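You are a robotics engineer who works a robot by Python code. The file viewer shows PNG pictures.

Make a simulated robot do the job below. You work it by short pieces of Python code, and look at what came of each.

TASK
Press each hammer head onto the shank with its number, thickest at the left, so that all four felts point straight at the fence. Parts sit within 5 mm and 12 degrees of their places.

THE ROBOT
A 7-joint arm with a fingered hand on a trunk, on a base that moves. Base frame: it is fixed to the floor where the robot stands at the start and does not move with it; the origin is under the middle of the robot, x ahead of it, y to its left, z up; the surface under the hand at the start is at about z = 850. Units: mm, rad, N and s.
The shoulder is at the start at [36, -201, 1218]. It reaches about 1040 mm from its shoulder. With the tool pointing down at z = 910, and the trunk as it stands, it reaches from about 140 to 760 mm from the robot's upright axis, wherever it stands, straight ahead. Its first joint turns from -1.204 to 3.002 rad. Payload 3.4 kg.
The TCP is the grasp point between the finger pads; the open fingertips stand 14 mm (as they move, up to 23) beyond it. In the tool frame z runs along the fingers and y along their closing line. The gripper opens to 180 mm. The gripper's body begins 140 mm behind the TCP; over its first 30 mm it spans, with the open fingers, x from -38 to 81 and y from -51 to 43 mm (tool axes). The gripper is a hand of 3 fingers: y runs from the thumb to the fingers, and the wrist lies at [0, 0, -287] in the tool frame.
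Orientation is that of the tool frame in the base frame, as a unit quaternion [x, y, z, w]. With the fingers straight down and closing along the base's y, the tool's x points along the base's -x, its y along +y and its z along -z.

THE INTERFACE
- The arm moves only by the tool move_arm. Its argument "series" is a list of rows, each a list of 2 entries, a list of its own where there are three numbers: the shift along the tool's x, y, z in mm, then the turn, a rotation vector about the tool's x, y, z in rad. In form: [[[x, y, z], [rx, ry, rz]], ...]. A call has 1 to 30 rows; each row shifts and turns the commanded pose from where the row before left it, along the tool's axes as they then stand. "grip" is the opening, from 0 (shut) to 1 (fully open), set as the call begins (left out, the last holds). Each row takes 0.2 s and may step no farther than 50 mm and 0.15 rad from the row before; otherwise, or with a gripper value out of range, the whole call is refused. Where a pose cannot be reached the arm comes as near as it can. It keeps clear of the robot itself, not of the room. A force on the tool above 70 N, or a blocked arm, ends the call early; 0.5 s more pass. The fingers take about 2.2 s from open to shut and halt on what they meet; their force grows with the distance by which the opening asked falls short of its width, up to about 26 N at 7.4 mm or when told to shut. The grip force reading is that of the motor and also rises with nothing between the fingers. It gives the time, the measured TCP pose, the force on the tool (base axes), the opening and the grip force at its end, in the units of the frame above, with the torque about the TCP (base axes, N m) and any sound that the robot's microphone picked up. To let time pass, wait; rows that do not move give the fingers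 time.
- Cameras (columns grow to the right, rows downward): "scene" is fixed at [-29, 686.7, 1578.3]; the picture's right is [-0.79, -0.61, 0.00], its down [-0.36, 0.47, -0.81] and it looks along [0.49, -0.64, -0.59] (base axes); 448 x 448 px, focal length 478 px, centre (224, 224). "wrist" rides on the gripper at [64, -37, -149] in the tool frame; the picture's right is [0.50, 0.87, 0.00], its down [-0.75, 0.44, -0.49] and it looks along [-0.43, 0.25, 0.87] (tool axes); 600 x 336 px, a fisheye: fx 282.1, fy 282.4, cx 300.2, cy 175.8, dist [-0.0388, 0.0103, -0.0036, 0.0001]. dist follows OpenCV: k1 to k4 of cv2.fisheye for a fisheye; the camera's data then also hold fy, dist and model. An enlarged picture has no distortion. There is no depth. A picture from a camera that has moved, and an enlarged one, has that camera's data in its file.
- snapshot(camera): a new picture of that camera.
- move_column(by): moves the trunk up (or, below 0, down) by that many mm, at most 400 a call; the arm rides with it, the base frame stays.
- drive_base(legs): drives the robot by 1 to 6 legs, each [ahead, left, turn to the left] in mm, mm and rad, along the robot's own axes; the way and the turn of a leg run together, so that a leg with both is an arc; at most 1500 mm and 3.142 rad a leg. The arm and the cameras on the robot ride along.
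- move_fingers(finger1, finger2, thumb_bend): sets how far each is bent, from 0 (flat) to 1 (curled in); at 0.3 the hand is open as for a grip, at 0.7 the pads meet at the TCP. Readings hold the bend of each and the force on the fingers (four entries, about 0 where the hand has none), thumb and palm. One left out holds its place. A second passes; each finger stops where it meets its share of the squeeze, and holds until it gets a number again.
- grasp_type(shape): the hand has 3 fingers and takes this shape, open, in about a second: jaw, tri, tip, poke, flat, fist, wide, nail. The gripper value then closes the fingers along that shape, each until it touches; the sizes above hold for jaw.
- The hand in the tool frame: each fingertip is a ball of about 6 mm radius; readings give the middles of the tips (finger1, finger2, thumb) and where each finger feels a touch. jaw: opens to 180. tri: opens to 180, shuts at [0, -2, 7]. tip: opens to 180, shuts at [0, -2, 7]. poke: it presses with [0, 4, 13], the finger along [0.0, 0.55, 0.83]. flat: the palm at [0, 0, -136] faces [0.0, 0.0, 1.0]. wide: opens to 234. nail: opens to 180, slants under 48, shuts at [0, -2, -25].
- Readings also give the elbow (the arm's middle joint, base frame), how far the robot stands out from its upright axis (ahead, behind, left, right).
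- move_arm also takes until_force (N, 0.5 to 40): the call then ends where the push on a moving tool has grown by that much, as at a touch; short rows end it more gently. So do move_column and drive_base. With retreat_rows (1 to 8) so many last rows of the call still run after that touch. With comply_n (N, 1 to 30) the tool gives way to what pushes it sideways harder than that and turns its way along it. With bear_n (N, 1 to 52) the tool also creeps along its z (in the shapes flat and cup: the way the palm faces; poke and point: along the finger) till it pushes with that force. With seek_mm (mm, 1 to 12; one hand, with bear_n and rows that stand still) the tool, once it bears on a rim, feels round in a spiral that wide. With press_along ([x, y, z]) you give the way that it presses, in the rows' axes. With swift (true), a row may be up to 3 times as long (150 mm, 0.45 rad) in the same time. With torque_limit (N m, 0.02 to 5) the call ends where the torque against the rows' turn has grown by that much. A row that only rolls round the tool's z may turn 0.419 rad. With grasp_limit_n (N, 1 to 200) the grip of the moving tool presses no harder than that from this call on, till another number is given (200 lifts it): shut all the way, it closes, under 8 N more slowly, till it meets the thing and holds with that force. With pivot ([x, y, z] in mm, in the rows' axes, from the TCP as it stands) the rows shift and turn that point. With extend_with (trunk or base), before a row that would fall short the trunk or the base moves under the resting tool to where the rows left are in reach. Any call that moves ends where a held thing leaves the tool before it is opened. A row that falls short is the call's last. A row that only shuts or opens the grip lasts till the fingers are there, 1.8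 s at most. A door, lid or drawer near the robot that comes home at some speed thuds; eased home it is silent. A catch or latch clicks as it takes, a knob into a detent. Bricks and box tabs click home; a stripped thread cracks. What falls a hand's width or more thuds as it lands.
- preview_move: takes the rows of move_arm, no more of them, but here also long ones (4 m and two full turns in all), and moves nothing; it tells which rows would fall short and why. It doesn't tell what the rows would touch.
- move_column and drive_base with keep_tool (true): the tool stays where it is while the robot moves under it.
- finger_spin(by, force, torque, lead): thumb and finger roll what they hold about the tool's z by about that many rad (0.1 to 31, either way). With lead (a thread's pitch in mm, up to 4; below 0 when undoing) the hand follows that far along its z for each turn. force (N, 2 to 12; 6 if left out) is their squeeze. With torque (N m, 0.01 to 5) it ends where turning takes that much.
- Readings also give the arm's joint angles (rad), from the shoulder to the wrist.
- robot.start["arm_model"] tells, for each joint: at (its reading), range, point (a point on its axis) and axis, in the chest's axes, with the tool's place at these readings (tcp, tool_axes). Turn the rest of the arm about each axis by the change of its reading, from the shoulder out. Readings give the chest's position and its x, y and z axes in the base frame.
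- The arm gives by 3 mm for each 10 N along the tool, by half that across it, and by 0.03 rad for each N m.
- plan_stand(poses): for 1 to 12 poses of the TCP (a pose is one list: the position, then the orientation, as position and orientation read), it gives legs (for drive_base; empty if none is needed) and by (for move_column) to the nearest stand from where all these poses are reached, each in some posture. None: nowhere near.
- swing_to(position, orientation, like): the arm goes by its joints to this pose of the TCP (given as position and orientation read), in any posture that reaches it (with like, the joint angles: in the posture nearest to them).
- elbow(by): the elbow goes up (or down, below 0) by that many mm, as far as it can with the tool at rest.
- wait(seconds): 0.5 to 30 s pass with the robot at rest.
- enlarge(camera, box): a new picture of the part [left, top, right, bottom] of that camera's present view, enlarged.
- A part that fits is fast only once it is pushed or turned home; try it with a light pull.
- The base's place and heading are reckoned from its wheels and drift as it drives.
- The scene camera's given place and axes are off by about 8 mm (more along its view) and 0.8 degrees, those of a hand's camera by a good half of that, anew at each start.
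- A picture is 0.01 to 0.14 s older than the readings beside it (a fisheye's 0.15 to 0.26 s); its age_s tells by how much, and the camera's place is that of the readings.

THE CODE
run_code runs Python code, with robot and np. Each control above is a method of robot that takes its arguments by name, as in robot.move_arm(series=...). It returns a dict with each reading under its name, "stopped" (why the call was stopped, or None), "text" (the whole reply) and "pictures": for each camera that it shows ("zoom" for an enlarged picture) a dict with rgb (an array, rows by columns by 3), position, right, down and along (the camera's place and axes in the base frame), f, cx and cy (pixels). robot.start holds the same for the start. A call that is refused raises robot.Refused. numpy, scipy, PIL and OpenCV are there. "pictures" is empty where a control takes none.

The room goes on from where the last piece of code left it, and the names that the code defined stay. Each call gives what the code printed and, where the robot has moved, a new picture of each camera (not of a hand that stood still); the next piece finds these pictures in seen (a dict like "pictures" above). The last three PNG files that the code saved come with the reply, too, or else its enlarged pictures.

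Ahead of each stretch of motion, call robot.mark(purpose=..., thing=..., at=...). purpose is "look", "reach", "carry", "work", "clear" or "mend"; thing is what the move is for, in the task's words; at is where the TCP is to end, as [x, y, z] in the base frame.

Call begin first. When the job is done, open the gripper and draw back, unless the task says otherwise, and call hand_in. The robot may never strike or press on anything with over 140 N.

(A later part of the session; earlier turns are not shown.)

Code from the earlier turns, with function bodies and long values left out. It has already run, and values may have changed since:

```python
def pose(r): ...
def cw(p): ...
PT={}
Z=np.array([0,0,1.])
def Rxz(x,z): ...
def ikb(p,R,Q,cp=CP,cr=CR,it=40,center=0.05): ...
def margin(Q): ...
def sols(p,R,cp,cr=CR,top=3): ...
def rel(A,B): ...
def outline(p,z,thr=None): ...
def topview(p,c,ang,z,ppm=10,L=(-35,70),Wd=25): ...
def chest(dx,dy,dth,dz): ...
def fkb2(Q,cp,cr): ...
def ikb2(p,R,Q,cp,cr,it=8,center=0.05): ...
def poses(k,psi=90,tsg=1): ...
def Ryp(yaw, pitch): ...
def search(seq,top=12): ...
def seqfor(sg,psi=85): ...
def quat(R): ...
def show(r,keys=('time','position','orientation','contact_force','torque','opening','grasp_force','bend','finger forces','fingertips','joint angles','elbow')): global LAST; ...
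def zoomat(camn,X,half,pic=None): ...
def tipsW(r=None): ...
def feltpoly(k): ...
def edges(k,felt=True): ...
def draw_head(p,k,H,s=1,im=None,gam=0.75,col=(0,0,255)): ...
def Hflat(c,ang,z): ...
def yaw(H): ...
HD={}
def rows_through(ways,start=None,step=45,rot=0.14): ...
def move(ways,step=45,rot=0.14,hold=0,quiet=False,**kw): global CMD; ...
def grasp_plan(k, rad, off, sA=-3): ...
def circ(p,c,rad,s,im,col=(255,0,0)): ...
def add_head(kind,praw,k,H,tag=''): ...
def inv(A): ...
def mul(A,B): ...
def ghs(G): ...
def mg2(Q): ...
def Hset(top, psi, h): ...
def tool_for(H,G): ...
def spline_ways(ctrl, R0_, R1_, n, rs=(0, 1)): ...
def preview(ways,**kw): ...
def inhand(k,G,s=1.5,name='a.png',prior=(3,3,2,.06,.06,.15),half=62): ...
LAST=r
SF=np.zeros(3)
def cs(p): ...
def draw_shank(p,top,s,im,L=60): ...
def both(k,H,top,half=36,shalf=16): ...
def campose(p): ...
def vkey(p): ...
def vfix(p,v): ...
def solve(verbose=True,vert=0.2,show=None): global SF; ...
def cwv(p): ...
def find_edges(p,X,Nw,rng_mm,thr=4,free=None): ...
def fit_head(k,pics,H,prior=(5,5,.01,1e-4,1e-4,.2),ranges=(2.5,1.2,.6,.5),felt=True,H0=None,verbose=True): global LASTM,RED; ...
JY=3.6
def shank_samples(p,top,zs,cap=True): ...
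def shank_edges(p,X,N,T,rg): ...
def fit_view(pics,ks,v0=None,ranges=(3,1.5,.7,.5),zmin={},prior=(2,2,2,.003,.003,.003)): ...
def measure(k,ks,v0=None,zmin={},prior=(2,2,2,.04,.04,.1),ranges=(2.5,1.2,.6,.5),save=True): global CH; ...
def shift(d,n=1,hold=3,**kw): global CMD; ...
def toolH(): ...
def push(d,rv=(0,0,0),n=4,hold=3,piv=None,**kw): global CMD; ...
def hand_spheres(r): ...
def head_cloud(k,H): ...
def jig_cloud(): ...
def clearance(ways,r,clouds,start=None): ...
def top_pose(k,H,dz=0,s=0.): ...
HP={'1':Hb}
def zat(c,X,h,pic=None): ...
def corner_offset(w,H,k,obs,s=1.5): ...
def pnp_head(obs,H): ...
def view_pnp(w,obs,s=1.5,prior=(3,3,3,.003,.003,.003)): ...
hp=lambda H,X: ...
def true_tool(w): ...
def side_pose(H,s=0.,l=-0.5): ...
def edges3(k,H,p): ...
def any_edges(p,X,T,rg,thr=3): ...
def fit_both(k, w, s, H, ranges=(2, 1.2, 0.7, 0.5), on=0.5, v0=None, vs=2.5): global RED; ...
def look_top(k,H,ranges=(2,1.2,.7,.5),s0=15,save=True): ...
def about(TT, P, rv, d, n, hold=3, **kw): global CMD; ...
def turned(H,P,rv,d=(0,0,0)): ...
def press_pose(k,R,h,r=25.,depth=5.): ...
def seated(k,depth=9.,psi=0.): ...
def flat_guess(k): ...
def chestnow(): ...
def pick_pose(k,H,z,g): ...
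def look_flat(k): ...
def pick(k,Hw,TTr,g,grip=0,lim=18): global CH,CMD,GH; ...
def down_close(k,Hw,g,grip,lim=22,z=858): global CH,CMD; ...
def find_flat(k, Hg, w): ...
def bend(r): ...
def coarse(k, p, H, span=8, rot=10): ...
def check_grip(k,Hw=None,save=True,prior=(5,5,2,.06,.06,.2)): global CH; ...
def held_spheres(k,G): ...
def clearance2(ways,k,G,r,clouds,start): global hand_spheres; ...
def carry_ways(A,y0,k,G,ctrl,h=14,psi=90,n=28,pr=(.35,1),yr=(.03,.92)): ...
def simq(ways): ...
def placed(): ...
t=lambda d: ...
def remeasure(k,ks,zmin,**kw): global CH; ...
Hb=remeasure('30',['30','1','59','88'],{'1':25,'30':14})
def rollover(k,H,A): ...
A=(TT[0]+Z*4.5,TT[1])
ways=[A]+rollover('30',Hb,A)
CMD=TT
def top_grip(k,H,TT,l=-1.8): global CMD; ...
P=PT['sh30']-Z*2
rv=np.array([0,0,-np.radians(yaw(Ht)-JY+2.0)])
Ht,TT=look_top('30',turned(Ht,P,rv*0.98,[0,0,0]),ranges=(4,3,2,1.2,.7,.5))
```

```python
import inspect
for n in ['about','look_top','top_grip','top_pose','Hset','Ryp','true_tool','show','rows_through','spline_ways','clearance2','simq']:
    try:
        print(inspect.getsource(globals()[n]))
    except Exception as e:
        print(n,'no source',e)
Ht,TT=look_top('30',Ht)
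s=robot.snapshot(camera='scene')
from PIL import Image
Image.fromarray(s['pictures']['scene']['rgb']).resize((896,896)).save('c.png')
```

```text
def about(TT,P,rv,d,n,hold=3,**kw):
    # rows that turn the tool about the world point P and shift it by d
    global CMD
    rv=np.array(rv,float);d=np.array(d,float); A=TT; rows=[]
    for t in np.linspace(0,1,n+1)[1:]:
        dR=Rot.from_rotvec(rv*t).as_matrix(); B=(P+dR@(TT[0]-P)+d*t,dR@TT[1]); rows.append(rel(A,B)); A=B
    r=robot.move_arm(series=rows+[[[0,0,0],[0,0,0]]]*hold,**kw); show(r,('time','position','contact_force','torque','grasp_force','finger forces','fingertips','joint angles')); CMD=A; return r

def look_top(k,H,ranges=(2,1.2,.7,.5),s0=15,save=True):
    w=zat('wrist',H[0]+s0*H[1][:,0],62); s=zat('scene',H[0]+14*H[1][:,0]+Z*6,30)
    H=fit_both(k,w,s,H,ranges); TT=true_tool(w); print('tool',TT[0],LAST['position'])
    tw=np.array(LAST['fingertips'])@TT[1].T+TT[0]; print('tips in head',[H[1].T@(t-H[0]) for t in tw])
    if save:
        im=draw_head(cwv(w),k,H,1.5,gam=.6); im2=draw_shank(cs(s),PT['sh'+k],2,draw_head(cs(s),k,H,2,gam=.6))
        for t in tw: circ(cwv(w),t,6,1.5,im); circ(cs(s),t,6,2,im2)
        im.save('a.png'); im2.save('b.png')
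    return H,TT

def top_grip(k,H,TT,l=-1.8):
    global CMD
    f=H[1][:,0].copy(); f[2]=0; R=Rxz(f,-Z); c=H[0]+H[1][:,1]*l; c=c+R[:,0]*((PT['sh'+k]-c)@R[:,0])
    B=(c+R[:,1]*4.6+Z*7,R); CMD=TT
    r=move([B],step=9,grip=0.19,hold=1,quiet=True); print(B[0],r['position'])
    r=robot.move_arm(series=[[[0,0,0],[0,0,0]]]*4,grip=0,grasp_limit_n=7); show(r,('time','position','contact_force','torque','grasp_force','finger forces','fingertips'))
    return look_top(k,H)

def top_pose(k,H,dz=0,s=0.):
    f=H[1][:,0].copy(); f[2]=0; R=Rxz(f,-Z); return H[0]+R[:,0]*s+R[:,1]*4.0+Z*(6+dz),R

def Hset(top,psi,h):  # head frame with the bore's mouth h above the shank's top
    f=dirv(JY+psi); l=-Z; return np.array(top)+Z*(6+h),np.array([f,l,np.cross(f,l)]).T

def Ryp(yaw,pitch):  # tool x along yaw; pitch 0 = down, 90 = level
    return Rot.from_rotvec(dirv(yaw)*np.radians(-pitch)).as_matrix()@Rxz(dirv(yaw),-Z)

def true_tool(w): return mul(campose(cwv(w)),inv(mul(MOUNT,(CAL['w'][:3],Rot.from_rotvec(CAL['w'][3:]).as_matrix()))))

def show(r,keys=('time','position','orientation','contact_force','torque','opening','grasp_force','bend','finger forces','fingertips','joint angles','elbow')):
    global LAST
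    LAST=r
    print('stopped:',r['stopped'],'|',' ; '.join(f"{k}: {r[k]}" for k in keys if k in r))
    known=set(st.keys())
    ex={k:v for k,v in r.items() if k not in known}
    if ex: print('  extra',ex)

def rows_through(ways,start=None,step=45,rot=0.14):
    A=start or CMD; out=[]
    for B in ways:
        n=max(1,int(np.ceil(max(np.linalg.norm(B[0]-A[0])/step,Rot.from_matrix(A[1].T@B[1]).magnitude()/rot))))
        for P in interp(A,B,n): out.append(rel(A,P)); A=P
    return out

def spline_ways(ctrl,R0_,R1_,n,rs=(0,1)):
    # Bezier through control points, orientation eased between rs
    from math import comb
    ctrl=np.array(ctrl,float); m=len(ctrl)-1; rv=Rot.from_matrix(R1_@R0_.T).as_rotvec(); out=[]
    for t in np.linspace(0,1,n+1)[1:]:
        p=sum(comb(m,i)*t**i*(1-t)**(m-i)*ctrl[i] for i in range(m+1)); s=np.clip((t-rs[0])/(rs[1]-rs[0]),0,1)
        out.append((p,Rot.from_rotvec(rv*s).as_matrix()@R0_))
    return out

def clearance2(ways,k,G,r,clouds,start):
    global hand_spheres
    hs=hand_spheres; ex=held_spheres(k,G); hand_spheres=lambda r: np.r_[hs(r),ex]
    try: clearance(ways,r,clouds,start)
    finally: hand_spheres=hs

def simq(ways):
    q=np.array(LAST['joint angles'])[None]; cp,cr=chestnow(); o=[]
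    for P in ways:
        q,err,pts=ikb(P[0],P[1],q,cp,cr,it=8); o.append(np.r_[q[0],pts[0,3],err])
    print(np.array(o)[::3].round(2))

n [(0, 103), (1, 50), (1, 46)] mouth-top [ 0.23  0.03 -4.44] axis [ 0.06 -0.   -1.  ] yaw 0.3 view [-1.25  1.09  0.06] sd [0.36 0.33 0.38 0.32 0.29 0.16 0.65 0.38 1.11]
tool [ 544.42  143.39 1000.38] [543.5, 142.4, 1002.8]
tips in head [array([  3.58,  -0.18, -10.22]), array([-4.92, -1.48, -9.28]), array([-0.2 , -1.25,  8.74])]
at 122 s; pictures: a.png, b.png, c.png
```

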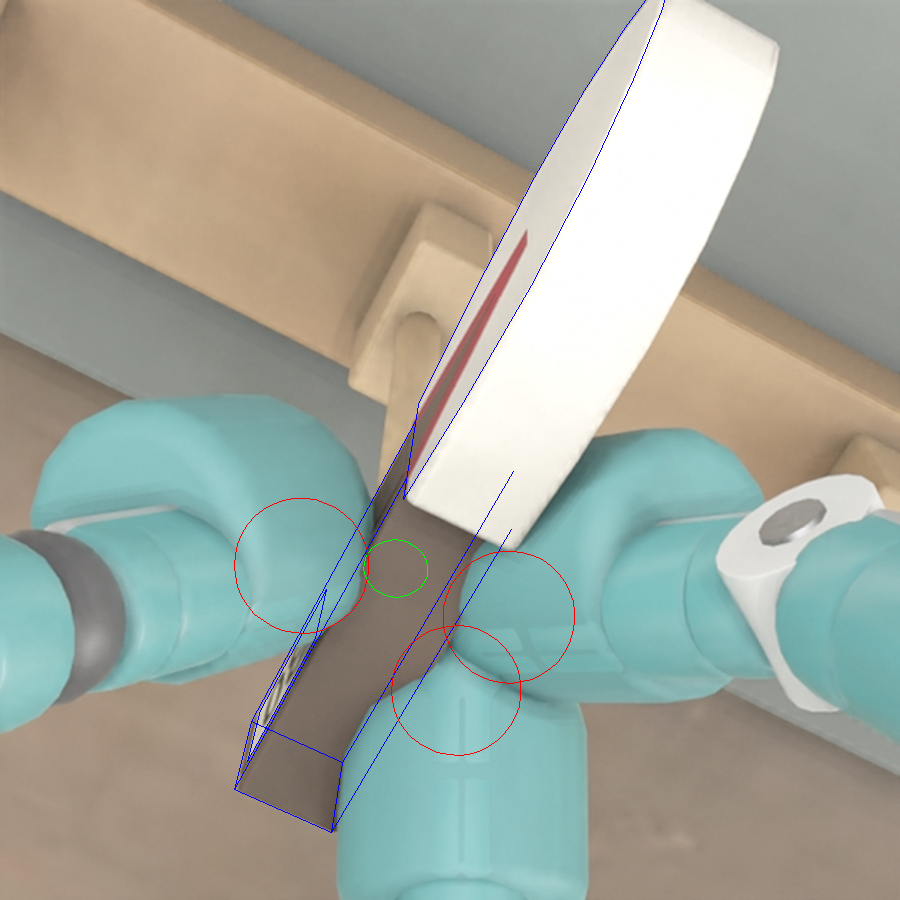

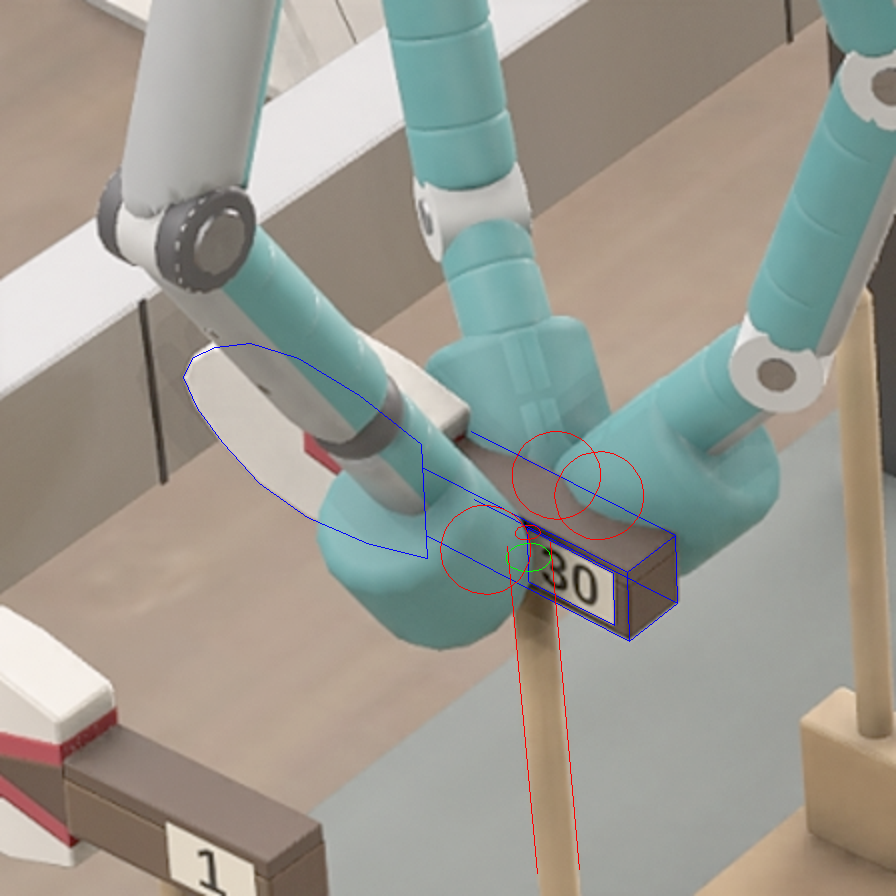

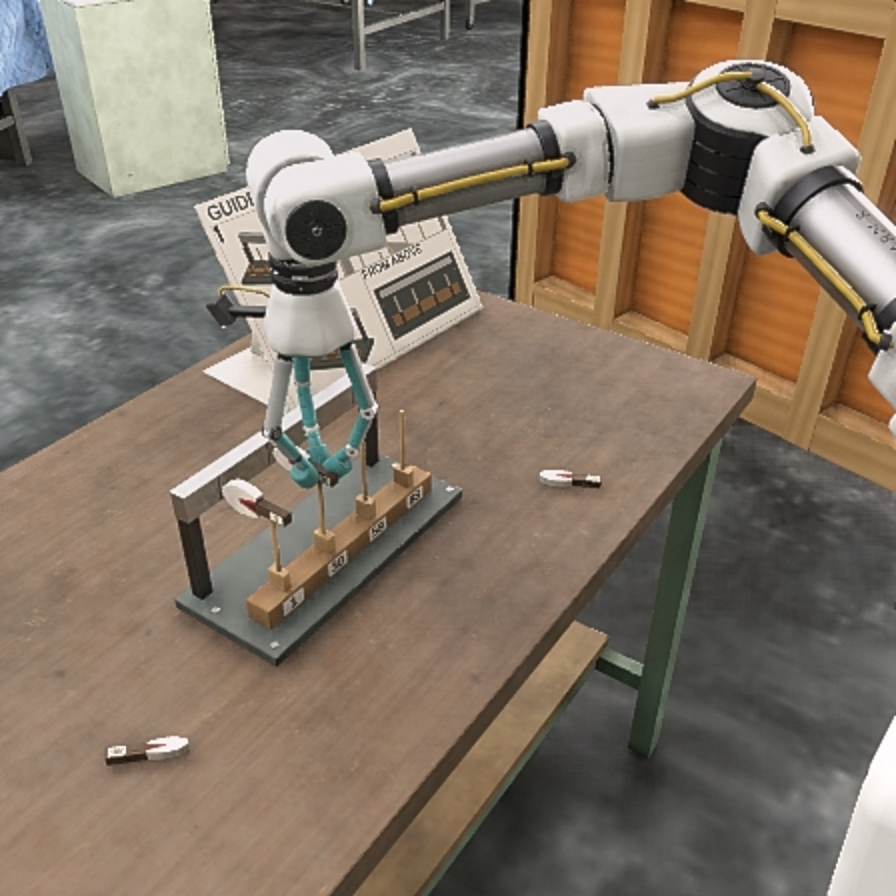

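```python
robot.mark(purpose='work',thing='hammer head 30',at=[545,143,992])
r=about(TT,P,[0,0.04,0],[0.6,-0.3,-13],9,grip=0,grasp_limit_n=20,until_force=19)
print(r['text'][:600])
```

```text
stopped: None | time: 125.0 ; position: [545.0, 143.4, 994.1] ; contact_force: [2.0, 0.3, 14.9] ; torque: [0.07, -0.03, -0.02] ; grasp_force: 20.5 ; finger forces: [0.0, 0.0, 0.0, 0.1, 22.7, 0.0] ; fingertips: [[2.7, 3.7, 5.8], [-4.3, 4.0, 5.9], [-0.3, -13.5, 6.1]] ; joint angles: [1.967, 0.543, -1.913, 1.539, 1.904, -1.447, 2.459]
  extra {'mean force': [0.97, 0.65, 14.0], 'touch': [None, None, [0.5, -10.2, 5.8]], "joints allow a turn about the tool's z of": [0.873, -5.411], 'heard': 'snap'}
time: 125.0
position: [545.0, 143.4, 994.1]
orientation: [1.0, 0.013, -0.02, -0.003]
contact_force: [2.0, 0.3, 14.9]
mean force: [0.97, 0.65, 14.0]
torque: [0.07, -0.03, -0.02]
opening: 12.1
grasp_force: 20.5
shape: jaw
bend: [0.71, 0.71, 0.65]
finger forces: [0.0, 0.0, 0.0, 0.1, 22.7, 0.0]
fingertips: [[2.7, 3.7, 5.8], [-4.3, 4.0, 5.9], [-0.3, -13.5, 6.1]]
touch: [-, -, [0.5, -10.2, 5.8]]
joint angles: [1.967, 0.543, -1.913, 1.539, 1.904, -1.447, 2.459]
elbow: [263.3, -75.1, 1327.9]
joints allow a turn about the tool's z of: [0.873, -5.411]
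trunk travel left (down, up): [-327.0, 215.0]
robot
at 125 s; pictures: scene, wrist
```

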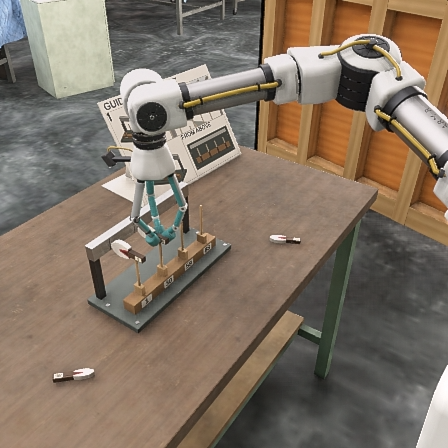

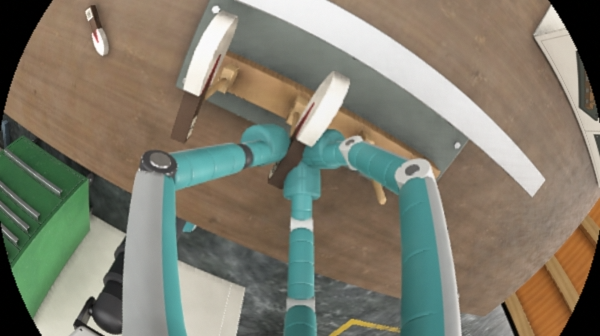

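```python
Ht,TT=look_top('30',seated('30',8.5),ranges=(3,2,1.2,.7,.5))
r=robot.snapshot(camera='wrist'); print({k:r[k] for k in r if k in('finger forces','contact_force','fingertips','touch')})
```

```text
n [(0, 107), (0, 76), (1, 55), (1, 42)] mouth-top [-0.21  0.48 -8.93] axis [-0.05  0.05 -1.  ] yaw -2.3 view [ 0.18  0.88 -0.42] sd [0.34 0.3  0.35 0.16 0.25 0.06 0.51 0.33 0.75]
tool [545.46 144.2  994.02] [545.0, 143.4, 994.1]
tips in head [array([ 3.1 ,  0.1 , -8.53]), array([-3.9 ,  0.25, -8.88]), array([-0.01,  1.18,  8.62])]
{}
at 125 s; pictures: a.png, b.png
```

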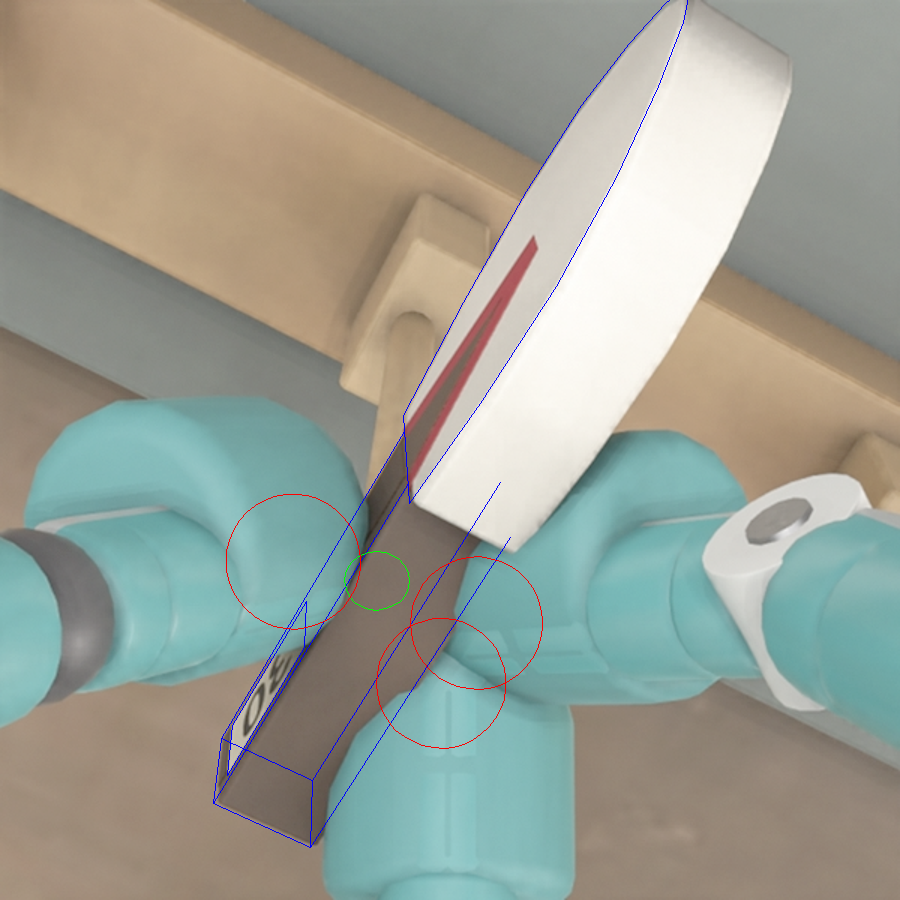

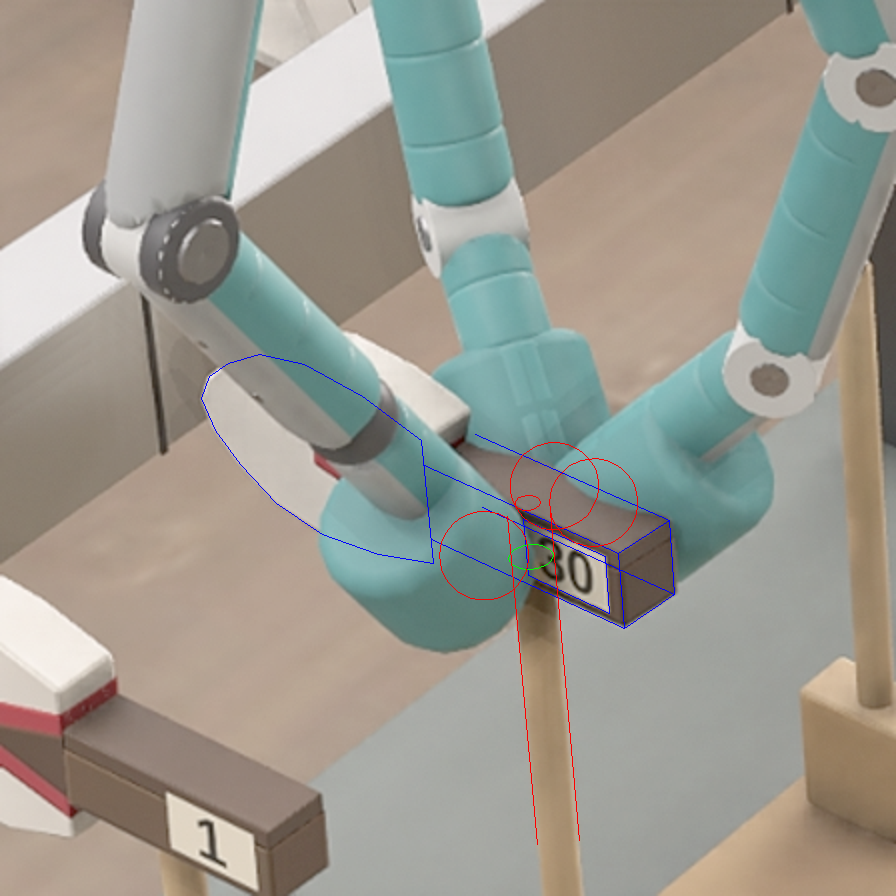

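```python
print(HD['59'][0],yaw(HD['59']),HD['88'][0],yaw(HD['88']),SF)
HP['30']=seated('30',9,-2)
g=grasp_plan('59',7,0.5,0); print(g)
g88=grasp_plan('88',7,0.5,2); print(g88)
print(grasp_plan('30',7,0.5,-2))
```

```text
[ 414.84 -166.61  856.8 ] 30.03028945945913 [517.39 428.14 855.  ] -131.7609911435456 [-2.77 -1.6   0.  ]
{'c': array([19.99, -4.48]), 'ang': np.float64(-6.925376208169908), 'r': np.float64(21.233847245306052), 'A': array([  0, -13]), 'B': array([ 37.37, -17.54]), 'T': array([22.61, 17.09])}
{'c': array([18.57, -4.62]), 'ang': np.float64(-3.170599747291965), 'r': np.float64(18.07354975616384), 'A': array([  2, -13]), 'B': array([ 34.12, -14.78]), 'T': array([19.6 , 13.93])}
{'c': array([21.31, -4.4 ]), 'ang': np.float64(-9.741824342910853), 'r': np.float64(24.3498390379774), 'A': array([ -2, -13]), 'B': array([ 40.42, -20.28]), 'T': array([25.52, 20.09])}
at 125 s; pictures: none, as the robot has not moved
```

```python
HD['59']=Hflat(np.array([412.,-168.2,855]),30.3,855.)
g=grasp_plan('59',7,0.5,0)
B=pick_pose('59',HD['59'],895,g); print(B[0],yaw(B))
A=(TT[0]-Z*4.2,TT[1])
W=[(TT[0]+Z*0.3,TT[1]),(TT[0]+Z*3,TT[1]),(TT[0]+Z*12,TT[1])]
W+=spline_ways([W[-1][0],W[-1][0]+Z*60+np.array([-5,0,0]),np.array([450,60,1060.]),B[0]+np.array([0,10,120.]),B[0]],TT[1],B[1],14,(0.12,0.9))
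clearance(W,[12,20,28]+[33]*14,{'heads':placed(),'jig':jig_cloud()},A)
simq(W)
rows=rows_through(W,start=A); print(len(rows), [round(np.linalg.norm(r[0])) for r in rows])
print(robot.preview_move(series=rows)['text'])
```

```text
[ 431.52 -161.98  895.  ] 23.374623791830096
heads [-3, 2, 6, 9, 17, 26, 30, 37, 53, 77, 104, 134, 166, 197, 221, 229, 231]
jig [-1, 6, 14, 21, 27, 33, 34, 34, 41, 43, 45, 61, 84, 107, 116, 128, 122]
table [122, 126, 130, 141, 155, 166, 173, 176, 174, 168, 159, 147, 131, 111, 87, 60, 28]
[[   1.96    0.54   -1.91    1.53    1.9    -1.45    2.45  263.11  -75.91 1323.92    0.  ]
 [   1.99    0.55   -1.89    1.53    1.92   -1.49    2.45  257.81  -79.01 1334.76    0.  ]
 [   2.06    0.68   -1.89    1.66    1.93   -1.52    2.37  226.34 -121.35 1345.21    0.  ]
 [   2.08    0.9    -1.91    1.82    1.87   -1.55    2.21  172.51 -185.74 1328.11    0.  ]
 [   2.04    1.13   -1.92    1.87    1.75   -1.56    1.96  113.48 -236.78 1287.98    0.  ]
 [   1.88    1.25   -1.9     1.83    1.63   -1.47    1.72   80.49 -257.69 1249.05    0.  ]]
17 [5, 3, 9, 16, 16, 19, 23, 27, 31, 34, 36, 37, 37, 37, 35, 33, 33]
every row is in reach
fingertips at the last pose, as now bent (base frame): [[435.0, -167.0, 887.0], [429.0, -170.0, 887.0], [426.0, -153.0, 888.0]]
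at 125 s; pictures: scene, wrist
```

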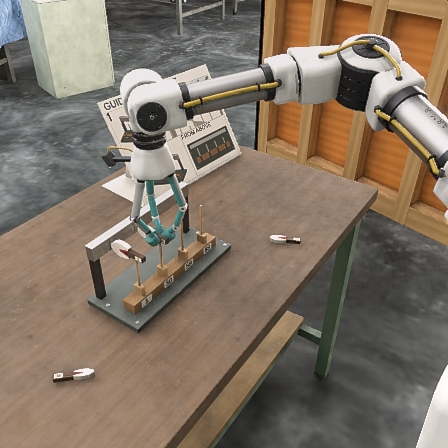

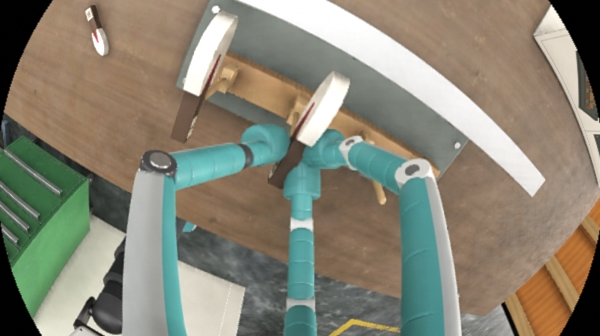

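```python
robot.mark(purpose='clear',thing='hammer head 30',at=[540,140,1040])
CMD=A
r=move(W[:6],grip=0.31,grasp_limit_n=200,quiet=True); print(r['stopped'],r['position'],r['contact_force'])
if not r['stopped']:
    robot.mark(purpose='reach',thing='hammer head 59',at=[float(B[0][0]),float(B[0][1]),864])
    r=move(W[6:],hold=2)
    w=zat('wrist',HD['59'][0]+18*HD['59'][1][:,0],56)
    Hw=find_flat('59',HD['59'],w); print(Hw[0],yaw(Hw)); TTr=true_tool(w); draw_head(cw(w),'59',Hw,1.2).save('a.png')
```

```text
None [523.1, 116.9, 1036.5] [0.2, 1.3, -0.3]
stopped: None | time: 129.4 ; position: [430.6, -163.3, 893.6] ; orientation: [0.979, 0.204, -0.004, -0.001] ; contact_force: [1.1, 0.0, 0.1] ; torque: [0.0, -0.01, 0.03] ; opening: 56.3 ; grasp_force: 0.1 ; bend: [0.58, 0.58, 0.57] ; finger forces: [0.0, 0.0, 0.1, 0.1, 0.0, 0.0] ; fingertips: [[29.2, 17.4, 7.1], [-29.2, 17.2, 7.4], [-0.3, -34.4, 7.1]] ; joint angles: [1.918, 1.244, -2.037, 1.836, 1.614, -1.377, 1.723] ; elbow: [79.4, -258.2, 1253.1]
  extra {'mean force': [0.48, -0.23, -0.39], "joints allow a turn about the tool's z of": [1.222, -4.712]}
fit 59 n [173] rms 0.062 dx [ 0.13 -0.06 -1.38] [ 0.19  0.1  -0.14] sd [0.3  0.11 0.58 0.56 0.48 0.13]
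[ 413.33 -168.39  853.62] 30.164273959429128
at 129 s; pictures: scene, wrist, a.png
```

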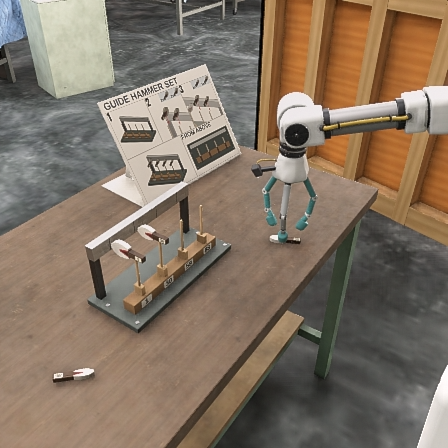

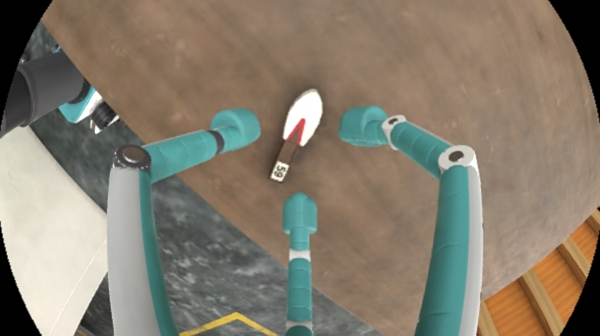

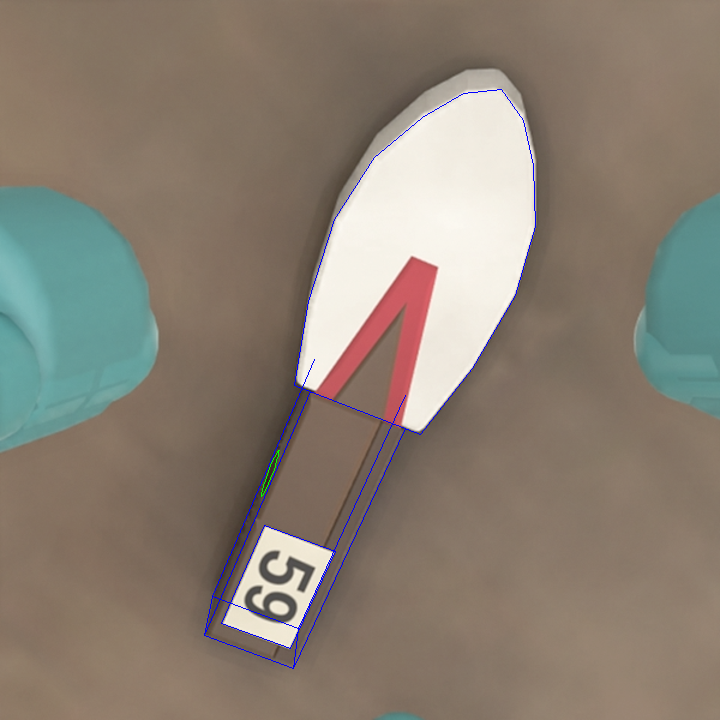

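```python
k='59'; CMD=TTr; print(TTr[0])
r=move([pick_pose(k,Hw,869,g)],step=14,quiet=True); print(r['position'])
r=move([pick_pose(k,Hw,856,g)],step=1.6,until_force=2.0)
w=zat('wrist',Hw[0]+18*Hw[1][:,0],62); H2=fit_head(k,[cw(w)],coarse(k,cw(w),Hw),prior=(5,5,3,1e-3,1e-3,.2),ranges=(2,1,.6,.5)); T2=true_tool(w)
G=mul(inv(T2),H2); print(ghs(G)); print('centre in head',(H2[1].T@(T2[0]-H2[0])),g['c'], 'ang',yaw(T2)-yaw(H2),g['ang'])
print('tips in head',[G[1].T@(np.array(t)-G[0]) for t in LAST['fingertips']])
draw_head(cw(w),k,H2,1.5).save('a.png')
```

```text
[ 430.24 -162.22  893.48]
[432.7, -163.2, 869.9]
stopped: stopped in row 6: the force on the tool changed by as much as was asked; the commanded pose now lies on the row's line, as far along as the tool got | time: 132.0 ; position: [432.8, -164.3, 864.5] ; orientation: [0.98, 0.2, -0.002, 0.002] ; contact_force: [-0.3, -0.2, 0.9] ; torque: [0.01, -0.03, -0.02] ; opening: 56.0 ; grasp_force: 0.1 ; bend: [0.58, 0.58, 0.57] ; finger forces: [0.9, 0.1, 0.1, 0.1, 0.0, 0.0] ; fingertips: [[29.2, 17.4, 7.1], [-29.2, 17.2, 7.4], [-0.3, -34.4, 7.1]] ; joint angles: [1.873, 1.232, -2.042, 1.82, 1.585, -1.328, 1.735] ; elbow: [89.3, -256.6, 1241.1]
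  extra {'touch': [[30.9, 16.2, 15.2], None, None], "joints allow a turn about the tool's z of": [1.222, -4.712], 'stopped in row 6': "the force on the tool changed by as much as was asked; the commanded pose now lies on the row's line, as far along as the tool got"}
fit 59 n [172] rms 0.073 dx [ 1.11 -0.67  1.48] [0.   0.   2.41] sd [0.29 0.09 0.45 0.06 0.06 0.11]
origin [-22.24  -3.36   9.59] f [ 0.99 -0.12 -0.  ] l [-0.12 -0.99 -0.  ] u [-0.  0. -1.]
centre in head [21.69 -6.07  9.53] [19.99 -4.48] ang -7.113666644115291 -6.925376208169908
tips in head [array([ 48.48, -26.97,   2.39]), array([ -9.44, -19.54,   2.26]), array([25.63, 28.08,  2.35])]
at 132 s; pictures: scene, wrist, a.png
```

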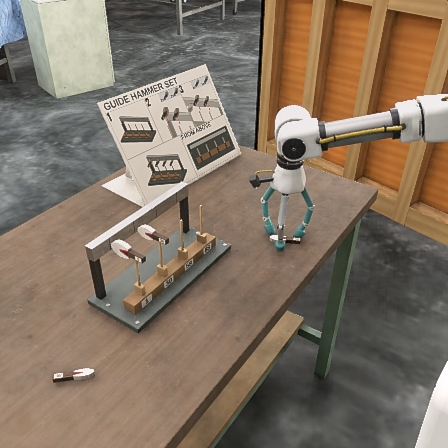

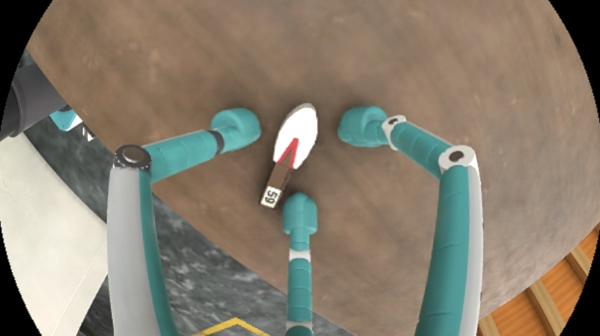

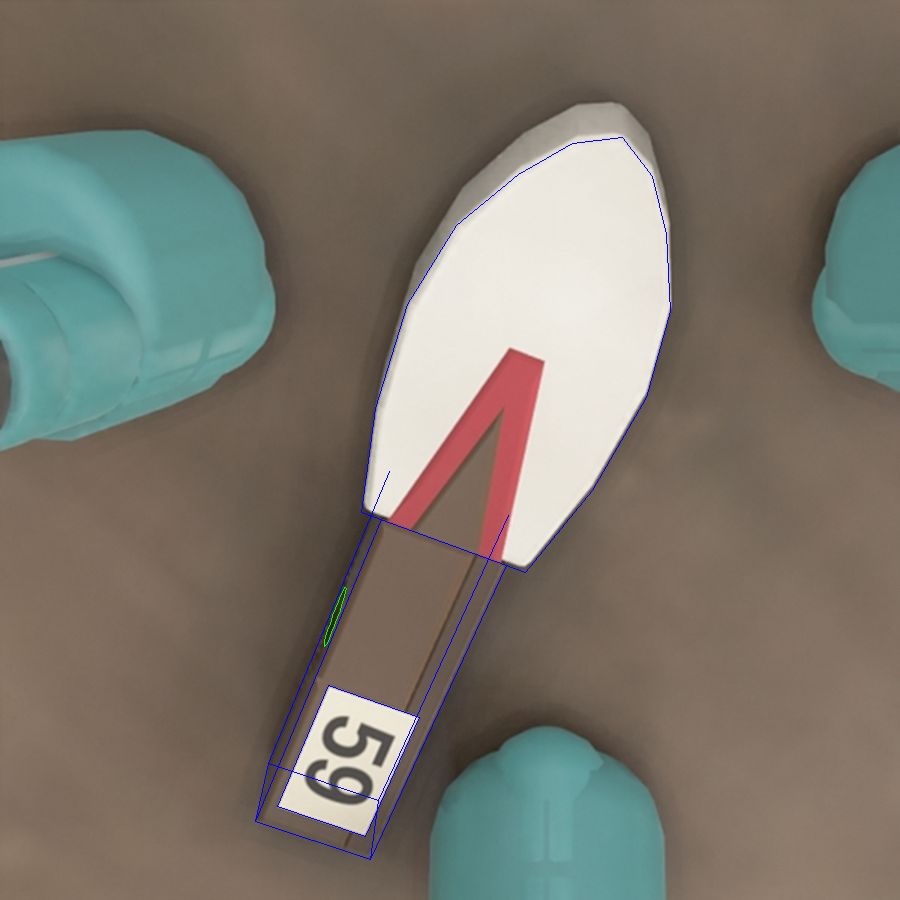

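```python
rc=g['r']
r=robot.move_fingers(finger1=bend(rc-6),finger2=bend(rc-5),thumb_bend=bend(rc-11.5)); show(r,('time','position','contact_force','grasp_force','bend','finger forces','fingertips'))
ff=r['finger forces']
if min(ff[0],ff[1],ff[4])>3:
    robot.mark(purpose='carry',thing='hammer head 59',at=[530,100,1000])
    CMD=pose(r)
    r=shift([0,0,30],3,hold=2)
    H,TTr=check_grip(k,(H2[0]+Z*30,H2[1]))
```

```text
stopped: None | time: 133.4 ; position: [433.7, -164.5, 866.2] ; contact_force: [0.8, 1.1, 3.3] ; grasp_force: 13.5 ; bend: [0.62, 0.64, 0.68] ; finger forces: [7.2, 7.7, 0.0, 0.0, 11.7, 0.0] ; fingertips: [[16.5, 15.4, 8.4], [-16.6, 10.4, 8.2], [0.3, -12.1, 8.1]]
  extra {'mean force': [-0.4, 0.85, 2.84], 'touch': [[18.5, 13.1, 10.3], [-15.9, 6.0, 7.7], [0.9, -9.7, 7.6]]}
stopped: None | time: 135.0 ; position: [434.3, -164.7, 893.1] ; contact_force: [0.2, -0.4, 0.6] ; torque: [0.01, -0.01, 0.03] ; opening: 18.9 ; grasp_force: 5.8 ; finger forces: [2.9, 2.8, 0.0, 0.0, 6.0, 0.0] ; fingertips: [[15.7, 15.1, 9.1], [-17.0, 7.9, 8.1], [-0.2, -15.2, 7.7]]
  extra {'mean force': [0.04, 0.07, -0.03], 'touch': [[16.2, 9.6, 8.7], [-16.3, 4.1, 7.8], [0.9, -11.2, 8.1]], "joints allow a turn about the tool's z of": [1.222, -4.712]}
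fit 59 n [146] rms 0.057 dx [ 0.71 -0.47  0.75] [5.43 2.04 2.42] sd [0.5  0.32 0.87 1.31 0.93 0.29]
origin [-21.11   0.14   8.82] f [1.   0.01 0.03] l [ 0.01 -0.99 -0.1 ] u [ 0.03  0.1  -0.99]
tips in head [array([ 36.93, -14.49,   2.3 ]), array([ 4.15, -7.6 ,  1.59]), array([20.73, 15.62,  0.27])]
at 135 s; pictures: scene, wrist, a.png
```

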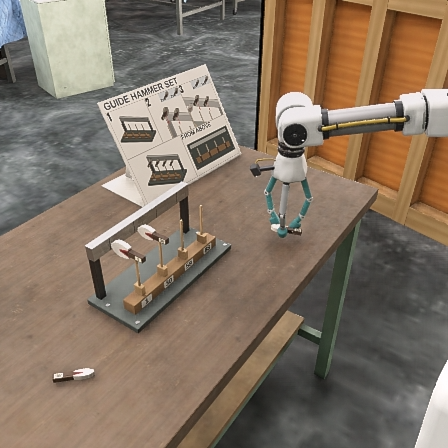

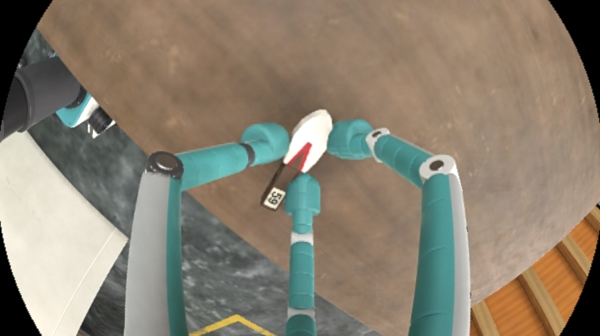

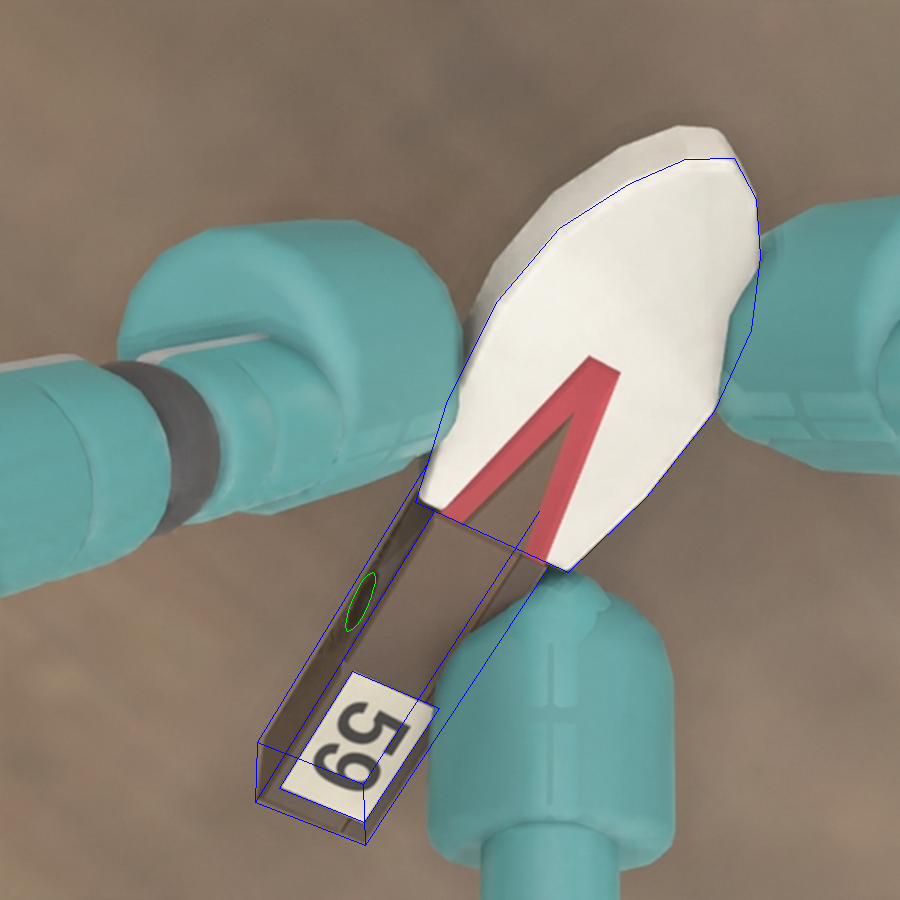

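```python
r=robot.wait(seconds=0.5); show(r,('time','position','grasp_force','bend','finger forces','fingertips'))
H,TTr=check_grip(k,save=False)
CMD=TTr; GH=toolH(); y0=yaw(TTr); print(TTr[0],y0)
Ts=tool_for(Hset(PT['sh'+k],90,20),GH); print(Ts[0],Ts[1])
ways=carry_ways(CMD,y0,k,GH,[[432,-150,1010],[430,-20,1080],[460,90,1075]],h=20,n=18,pr=(.40,.95),yr=(0,.66))
clearance2(ways,k,GH,20,{'heads':placed(),'jig':jig_cloud()},CMD)
simq(ways)
rows=rows_through(ways,rot=.3); print(len(rows),[round(np.linalg.norm(r[0])) for r in rows],[round(np.linalg.norm(r[1]),2) for r in rows])
print(robot.preview_move(series=rows)['text'])
```

```text
stopped: None | time: 135.5 ; position: [434.2, -164.6, 893.1] ; grasp_force: 10.2 ; bend: [0.63, 0.64, 0.68] ; finger forces: [5.1, 5.2, 0.0, 0.0, 10.5, 0.0] ; fingertips: [[15.4, 17.3, 9.0], [-17.7, 10.5, 8.3], [0.1, -11.6, 8.2]]
  extra {'mean force': [-0.09, -0.15, 0.1], 'touch': [[15.8, 13.1, 8.4], [-16.1, 6.2, 7.5], [0.1, -8.5, 8.0]]}
fit 59 n [144] rms 0.055 dx [ 1.15  0.1  -0.51] [ 0.63 -2.54  1.42] sd [0.47 0.43 0.91 1.16 0.92 0.4 ]
origin [-21.47  -2.48   9.07] f [ 0.99  0.11 -0.  ] l [ 0.11 -0.99 -0.1 ] u [-0.01  0.1  -0.99]
tips in head [array([ 38.81, -15.54,   1.55]), array([  5.17, -12.35,   2.04]), array([20.44, 11.45, -0.39])]
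[ 434.04 -163.39  894.63] 23.091508850137007
[ 538.82  100.03 1016.9 ] [[-0.05 -0.11  0.99]
 [ 0.99  0.1   0.06]
 [-0.11  0.99  0.1 ]]
heads [230, 228, 225, 223, 208, 184, 160, 138, 119, 103, 87, 72, 59, 48, 39, 33, 27, 22]
jig [123, 130, 125, 119, 105, 92, 84, 83, 83, 81, 74, 64, 54, 37, 23, 13, 6, 4]
table [31, 61, 87, 111, 131, 148, 161, 171, 176, 175, 172, 167, 160, 152, 140, 120, 87, 75]
[[   1.92    1.25   -1.94    1.84    1.63   -1.46    1.63   82.66 -261.48 1249.67    0.  ]
 [   1.98    1.2    -1.83    1.92    1.69   -1.6     1.43   96.18 -253.37 1268.69    0.  ]
 [   2.04    1.08   -1.8     1.95    1.76   -1.63    1.25  129.62 -230.69 1295.65    0.  ]
 [   2.01    1.14   -1.81    2.35    1.27   -1.43    1.3   112.32 -243.46 1280.88    0.  ]
 [   1.67    1.24   -1.88    2.5     0.35   -1.19    1.44   90.11 -259.76 1215.1     0.  ]
 [   1.24    1.13   -1.86    2.25   -0.63   -1.18    1.84  108.07 -241.86 1137.01    0.  ]]
18 [31, 30, 30, 30, 29, 28, 27, 26, 24, 22, 20, 19, 17, 15, 14, 12, 10, 8] [np.float64(0.11), np.float64(0.11), np.float64(0.11), np.float64(0.11), np.float64(0.11), np.float64(0.11), np.float64(0.11), np.float64(0.17), np.float64(0.2), np.float64(0.2), np.float64(0.2), np.float64(0.19), np.float64(0.16), np.float64(0.16), np.float64(0.16), np.float64(0.16), np.float64(0.16), np.float64(0.02)]
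every row is in reach
fingertips at the last pose, as now bent (base frame): [[545.0, 117.0, 1033.0], [546.0, 84.0, 1029.0], [548.0, 98.0, 1006.0]]
at 136 s; pictures: scene, wrist, 381_zoom.png
```

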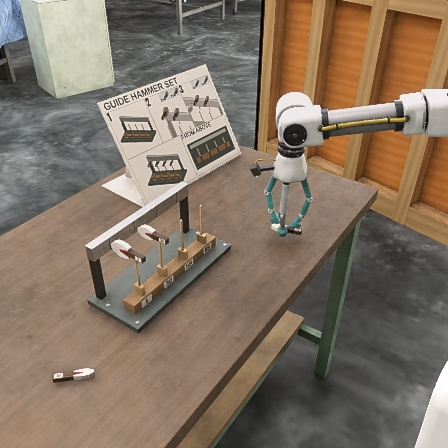

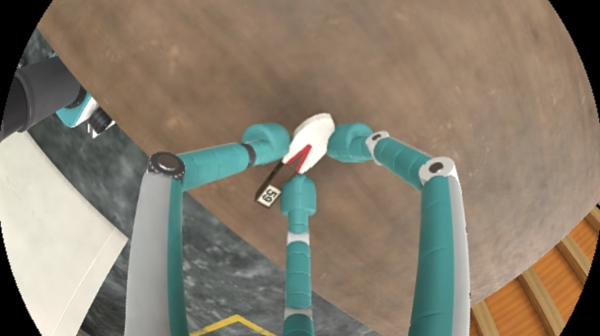

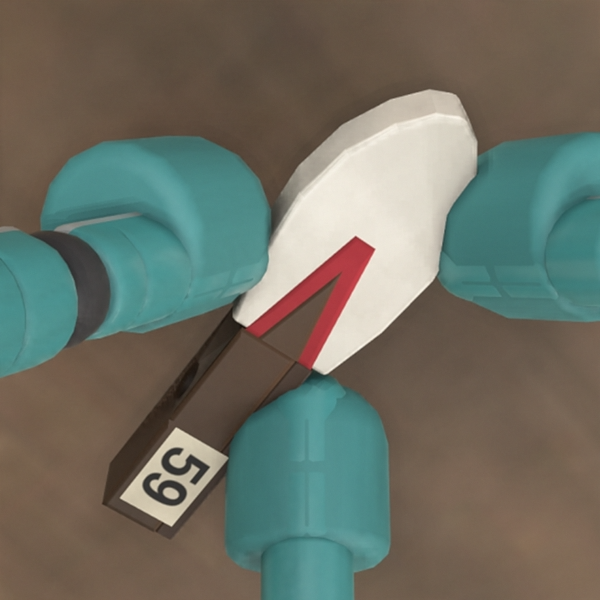

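```python
for i in range(2):
    r=robot.wait(seconds=0.5); show(r,('time','grasp_force','bend','finger forces','fingertips'))
    H,TTr=check_grip(k,save=(i==1))
```

```text
stopped: None | time: 136.0 ; grasp_force: 6.3 ; bend: [0.63, 0.65, 0.66] ; finger forces: [3.2, 3.2, 0.0, 0.1, 6.2, 0.1] ; fingertips: [[17.8, 15.5, 8.6], [-14.0, 9.5, 7.3], [-0.2, -13.9, 7.9]]
  extra {'mean force': [-0.32, 0.07, -0.15], 'touch': [[16.9, 9.2, 9.6], [-14.4, 6.0, 6.7], [1.9, -10.4, 8.0]]}
fit 59 n [148] rms 0.053 dx [ 0.37 -0.66  0.87] [-0.45  2.31  0.86] sd [0.52 0.39 0.84 1.33 0.94 0.33]
origin [-20.74  -0.7    8.36] f [1.   0.   0.03] l [ 0.01 -0.99 -0.1 ] u [ 0.03  0.1  -0.99]
tips in head [array([ 38.6 , -15.89,   2.29]), array([  6.76, -10.01,   2.2 ]), array([20.47, 13.32, -0.26])]
stopped: None | time: 136.5 ; grasp_force: 8.6 ; bend: [0.62, 0.65, 0.67] ; finger forces: [4.1, 4.9, 0.0, 0.1, 8.7, 0.0] ; fingertips: [[16.7, 16.4, 9.2], [-14.6, 12.2, 7.4], [0.0, -13.3, 6.6]]
  extra {'mean force': [-0.33, 0.06, -0.31], 'touch': [[16.3, 11.3, 8.4], [-14.5, 5.0, 7.4], [0.6, -8.5, 6.7]]}
fit 59 n [144] rms 0.057 dx [ 0.94 -0.38  0.77] [2.48 0.45 1.89] sd [0.47 0.4  0.85 1.14 0.94 0.39]
origin [-20.76  -0.16   7.64] f [1.   0.04 0.04] l [ 0.04 -0.99 -0.14] u [ 0.03  0.14 -0.99]
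tips in head [array([ 38.12, -14.93,   1.91]), array([  6.63, -11.92,   2.14]), array([20.16, 14.07, -0.15])]
at 137 s; pictures: scene, wrist, a.png
```

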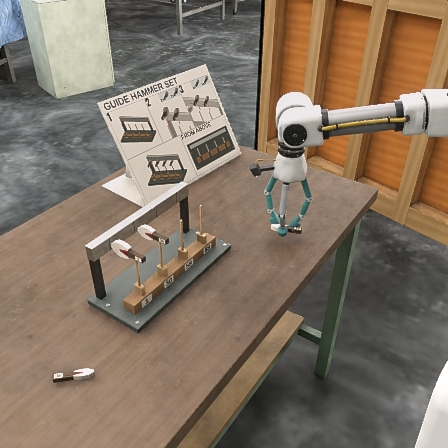

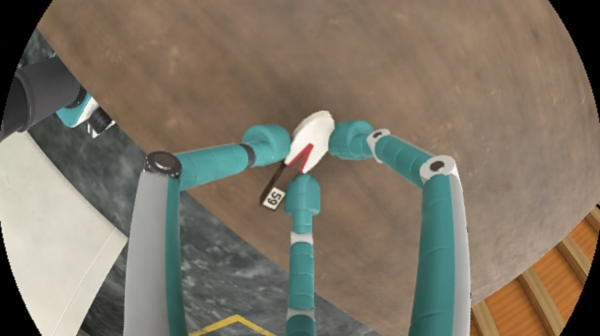

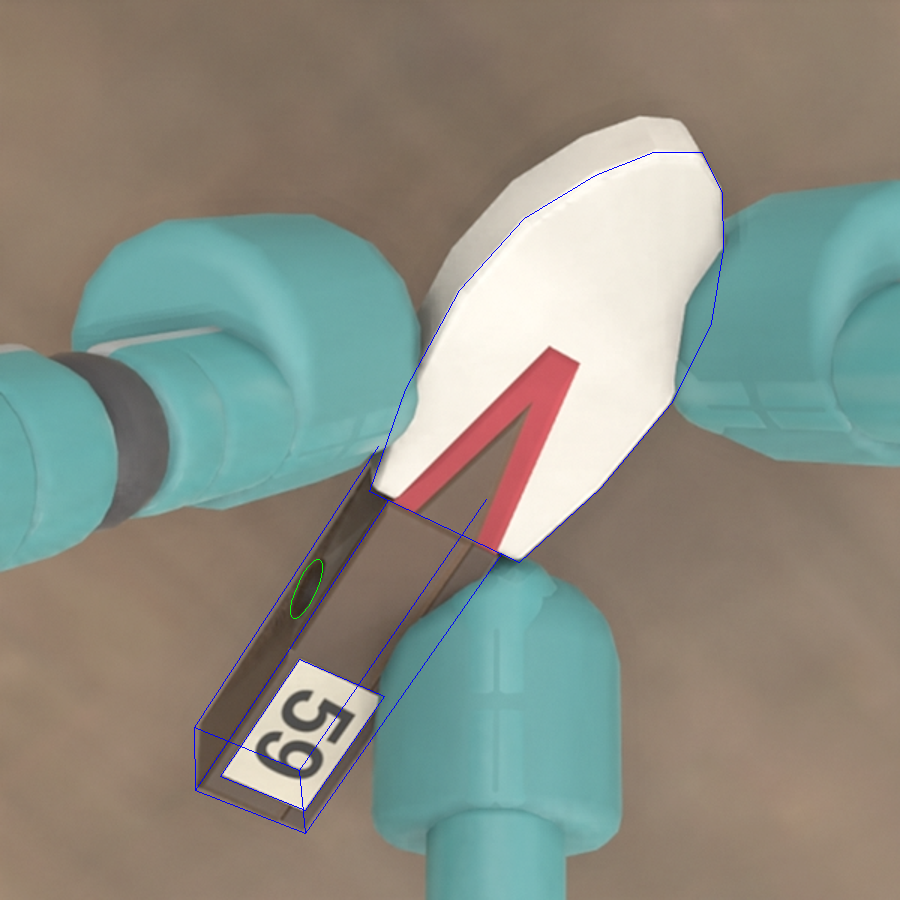

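```python
r=robot.move_fingers(finger1=bend(21.0),finger2=bend(17.8),thumb_bend=bend(11.8)); show(r,('time','grasp_force','bend','finger forces','fingertips'))
H,TTr=check_grip(k,save=False)
r=robot.wait(seconds=0.5); show(r,('time','grasp_force','bend','finger forces','fingertips'))
H,TTr=check_grip(k)
```

```text
stopped: None | time: 137.5 ; grasp_force: 6.6 ; bend: [0.61, 0.65, 0.65] ; finger forces: [3.9, 3.0, 0.0, 0.0, 6.6, 0.1] ; fingertips: [[25.1, 9.1, 8.0], [-16.8, 7.2, 5.7], [-0.4, -15.1, 5.8]]
  extra {'mean force': [0.05, 0.11, -0.3], 'touch': [[23.2, 7.7, 8.0], [-17.1, 3.5, 4.7], [0.5, -10.2, 5.7]]}
fit 59 n [146] rms 0.05 dx [ 0.33 -0.97  0.56] [-0.85  0.6   2.11] sd [0.52 0.48 0.92 1.34 0.96 0.39]
origin [-21.28  -3.34   6.62] f [1.   0.04 0.05] l [ 0.05 -0.99 -0.12] u [ 0.04  0.12 -0.99]
tips in head [array([ 46.91, -10.14,   2.14]), array([  4.91, -10.1 ,   2.41]), array([20.27, 12.82,  0.23])]
stopped: None | time: 138.1 ; grasp_force: 6.6 ; bend: [0.61, 0.65, 0.65] ; finger forces: [3.8, 2.9, 0.0, 0.0, 6.5, 0.0] ; fingertips: [[25.1, 9.1, 8.0], [-16.8, 7.2, 5.7], [-0.4, -15.1, 5.8]]
  extra {'mean force': [-0.19, -0.16, -0.24], 'touch': [[24.2, 7.8, 8.2], [-16.0, 3.8, 4.8], [0.9, -10.2, 5.4]]}
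fit 59 n [147] rms 0.052 dx [ 0.51 -0.78  0.84] [0.97 1.34 2.37] sd [0.48 0.46 0.9  1.24 0.98 0.41]
origin [-21.74  -3.12   5.77] f [0.99 0.07 0.07] l [ 0.08 -0.99 -0.14] u [ 0.06  0.14 -0.99]
tips in head [array([47.61, -8.62,  2.55]), array([ 5.63, -9.78,  1.87]), array([20.38, 13.53, -0.38])]
at 138 s; pictures: scene, wrist, a.png
```

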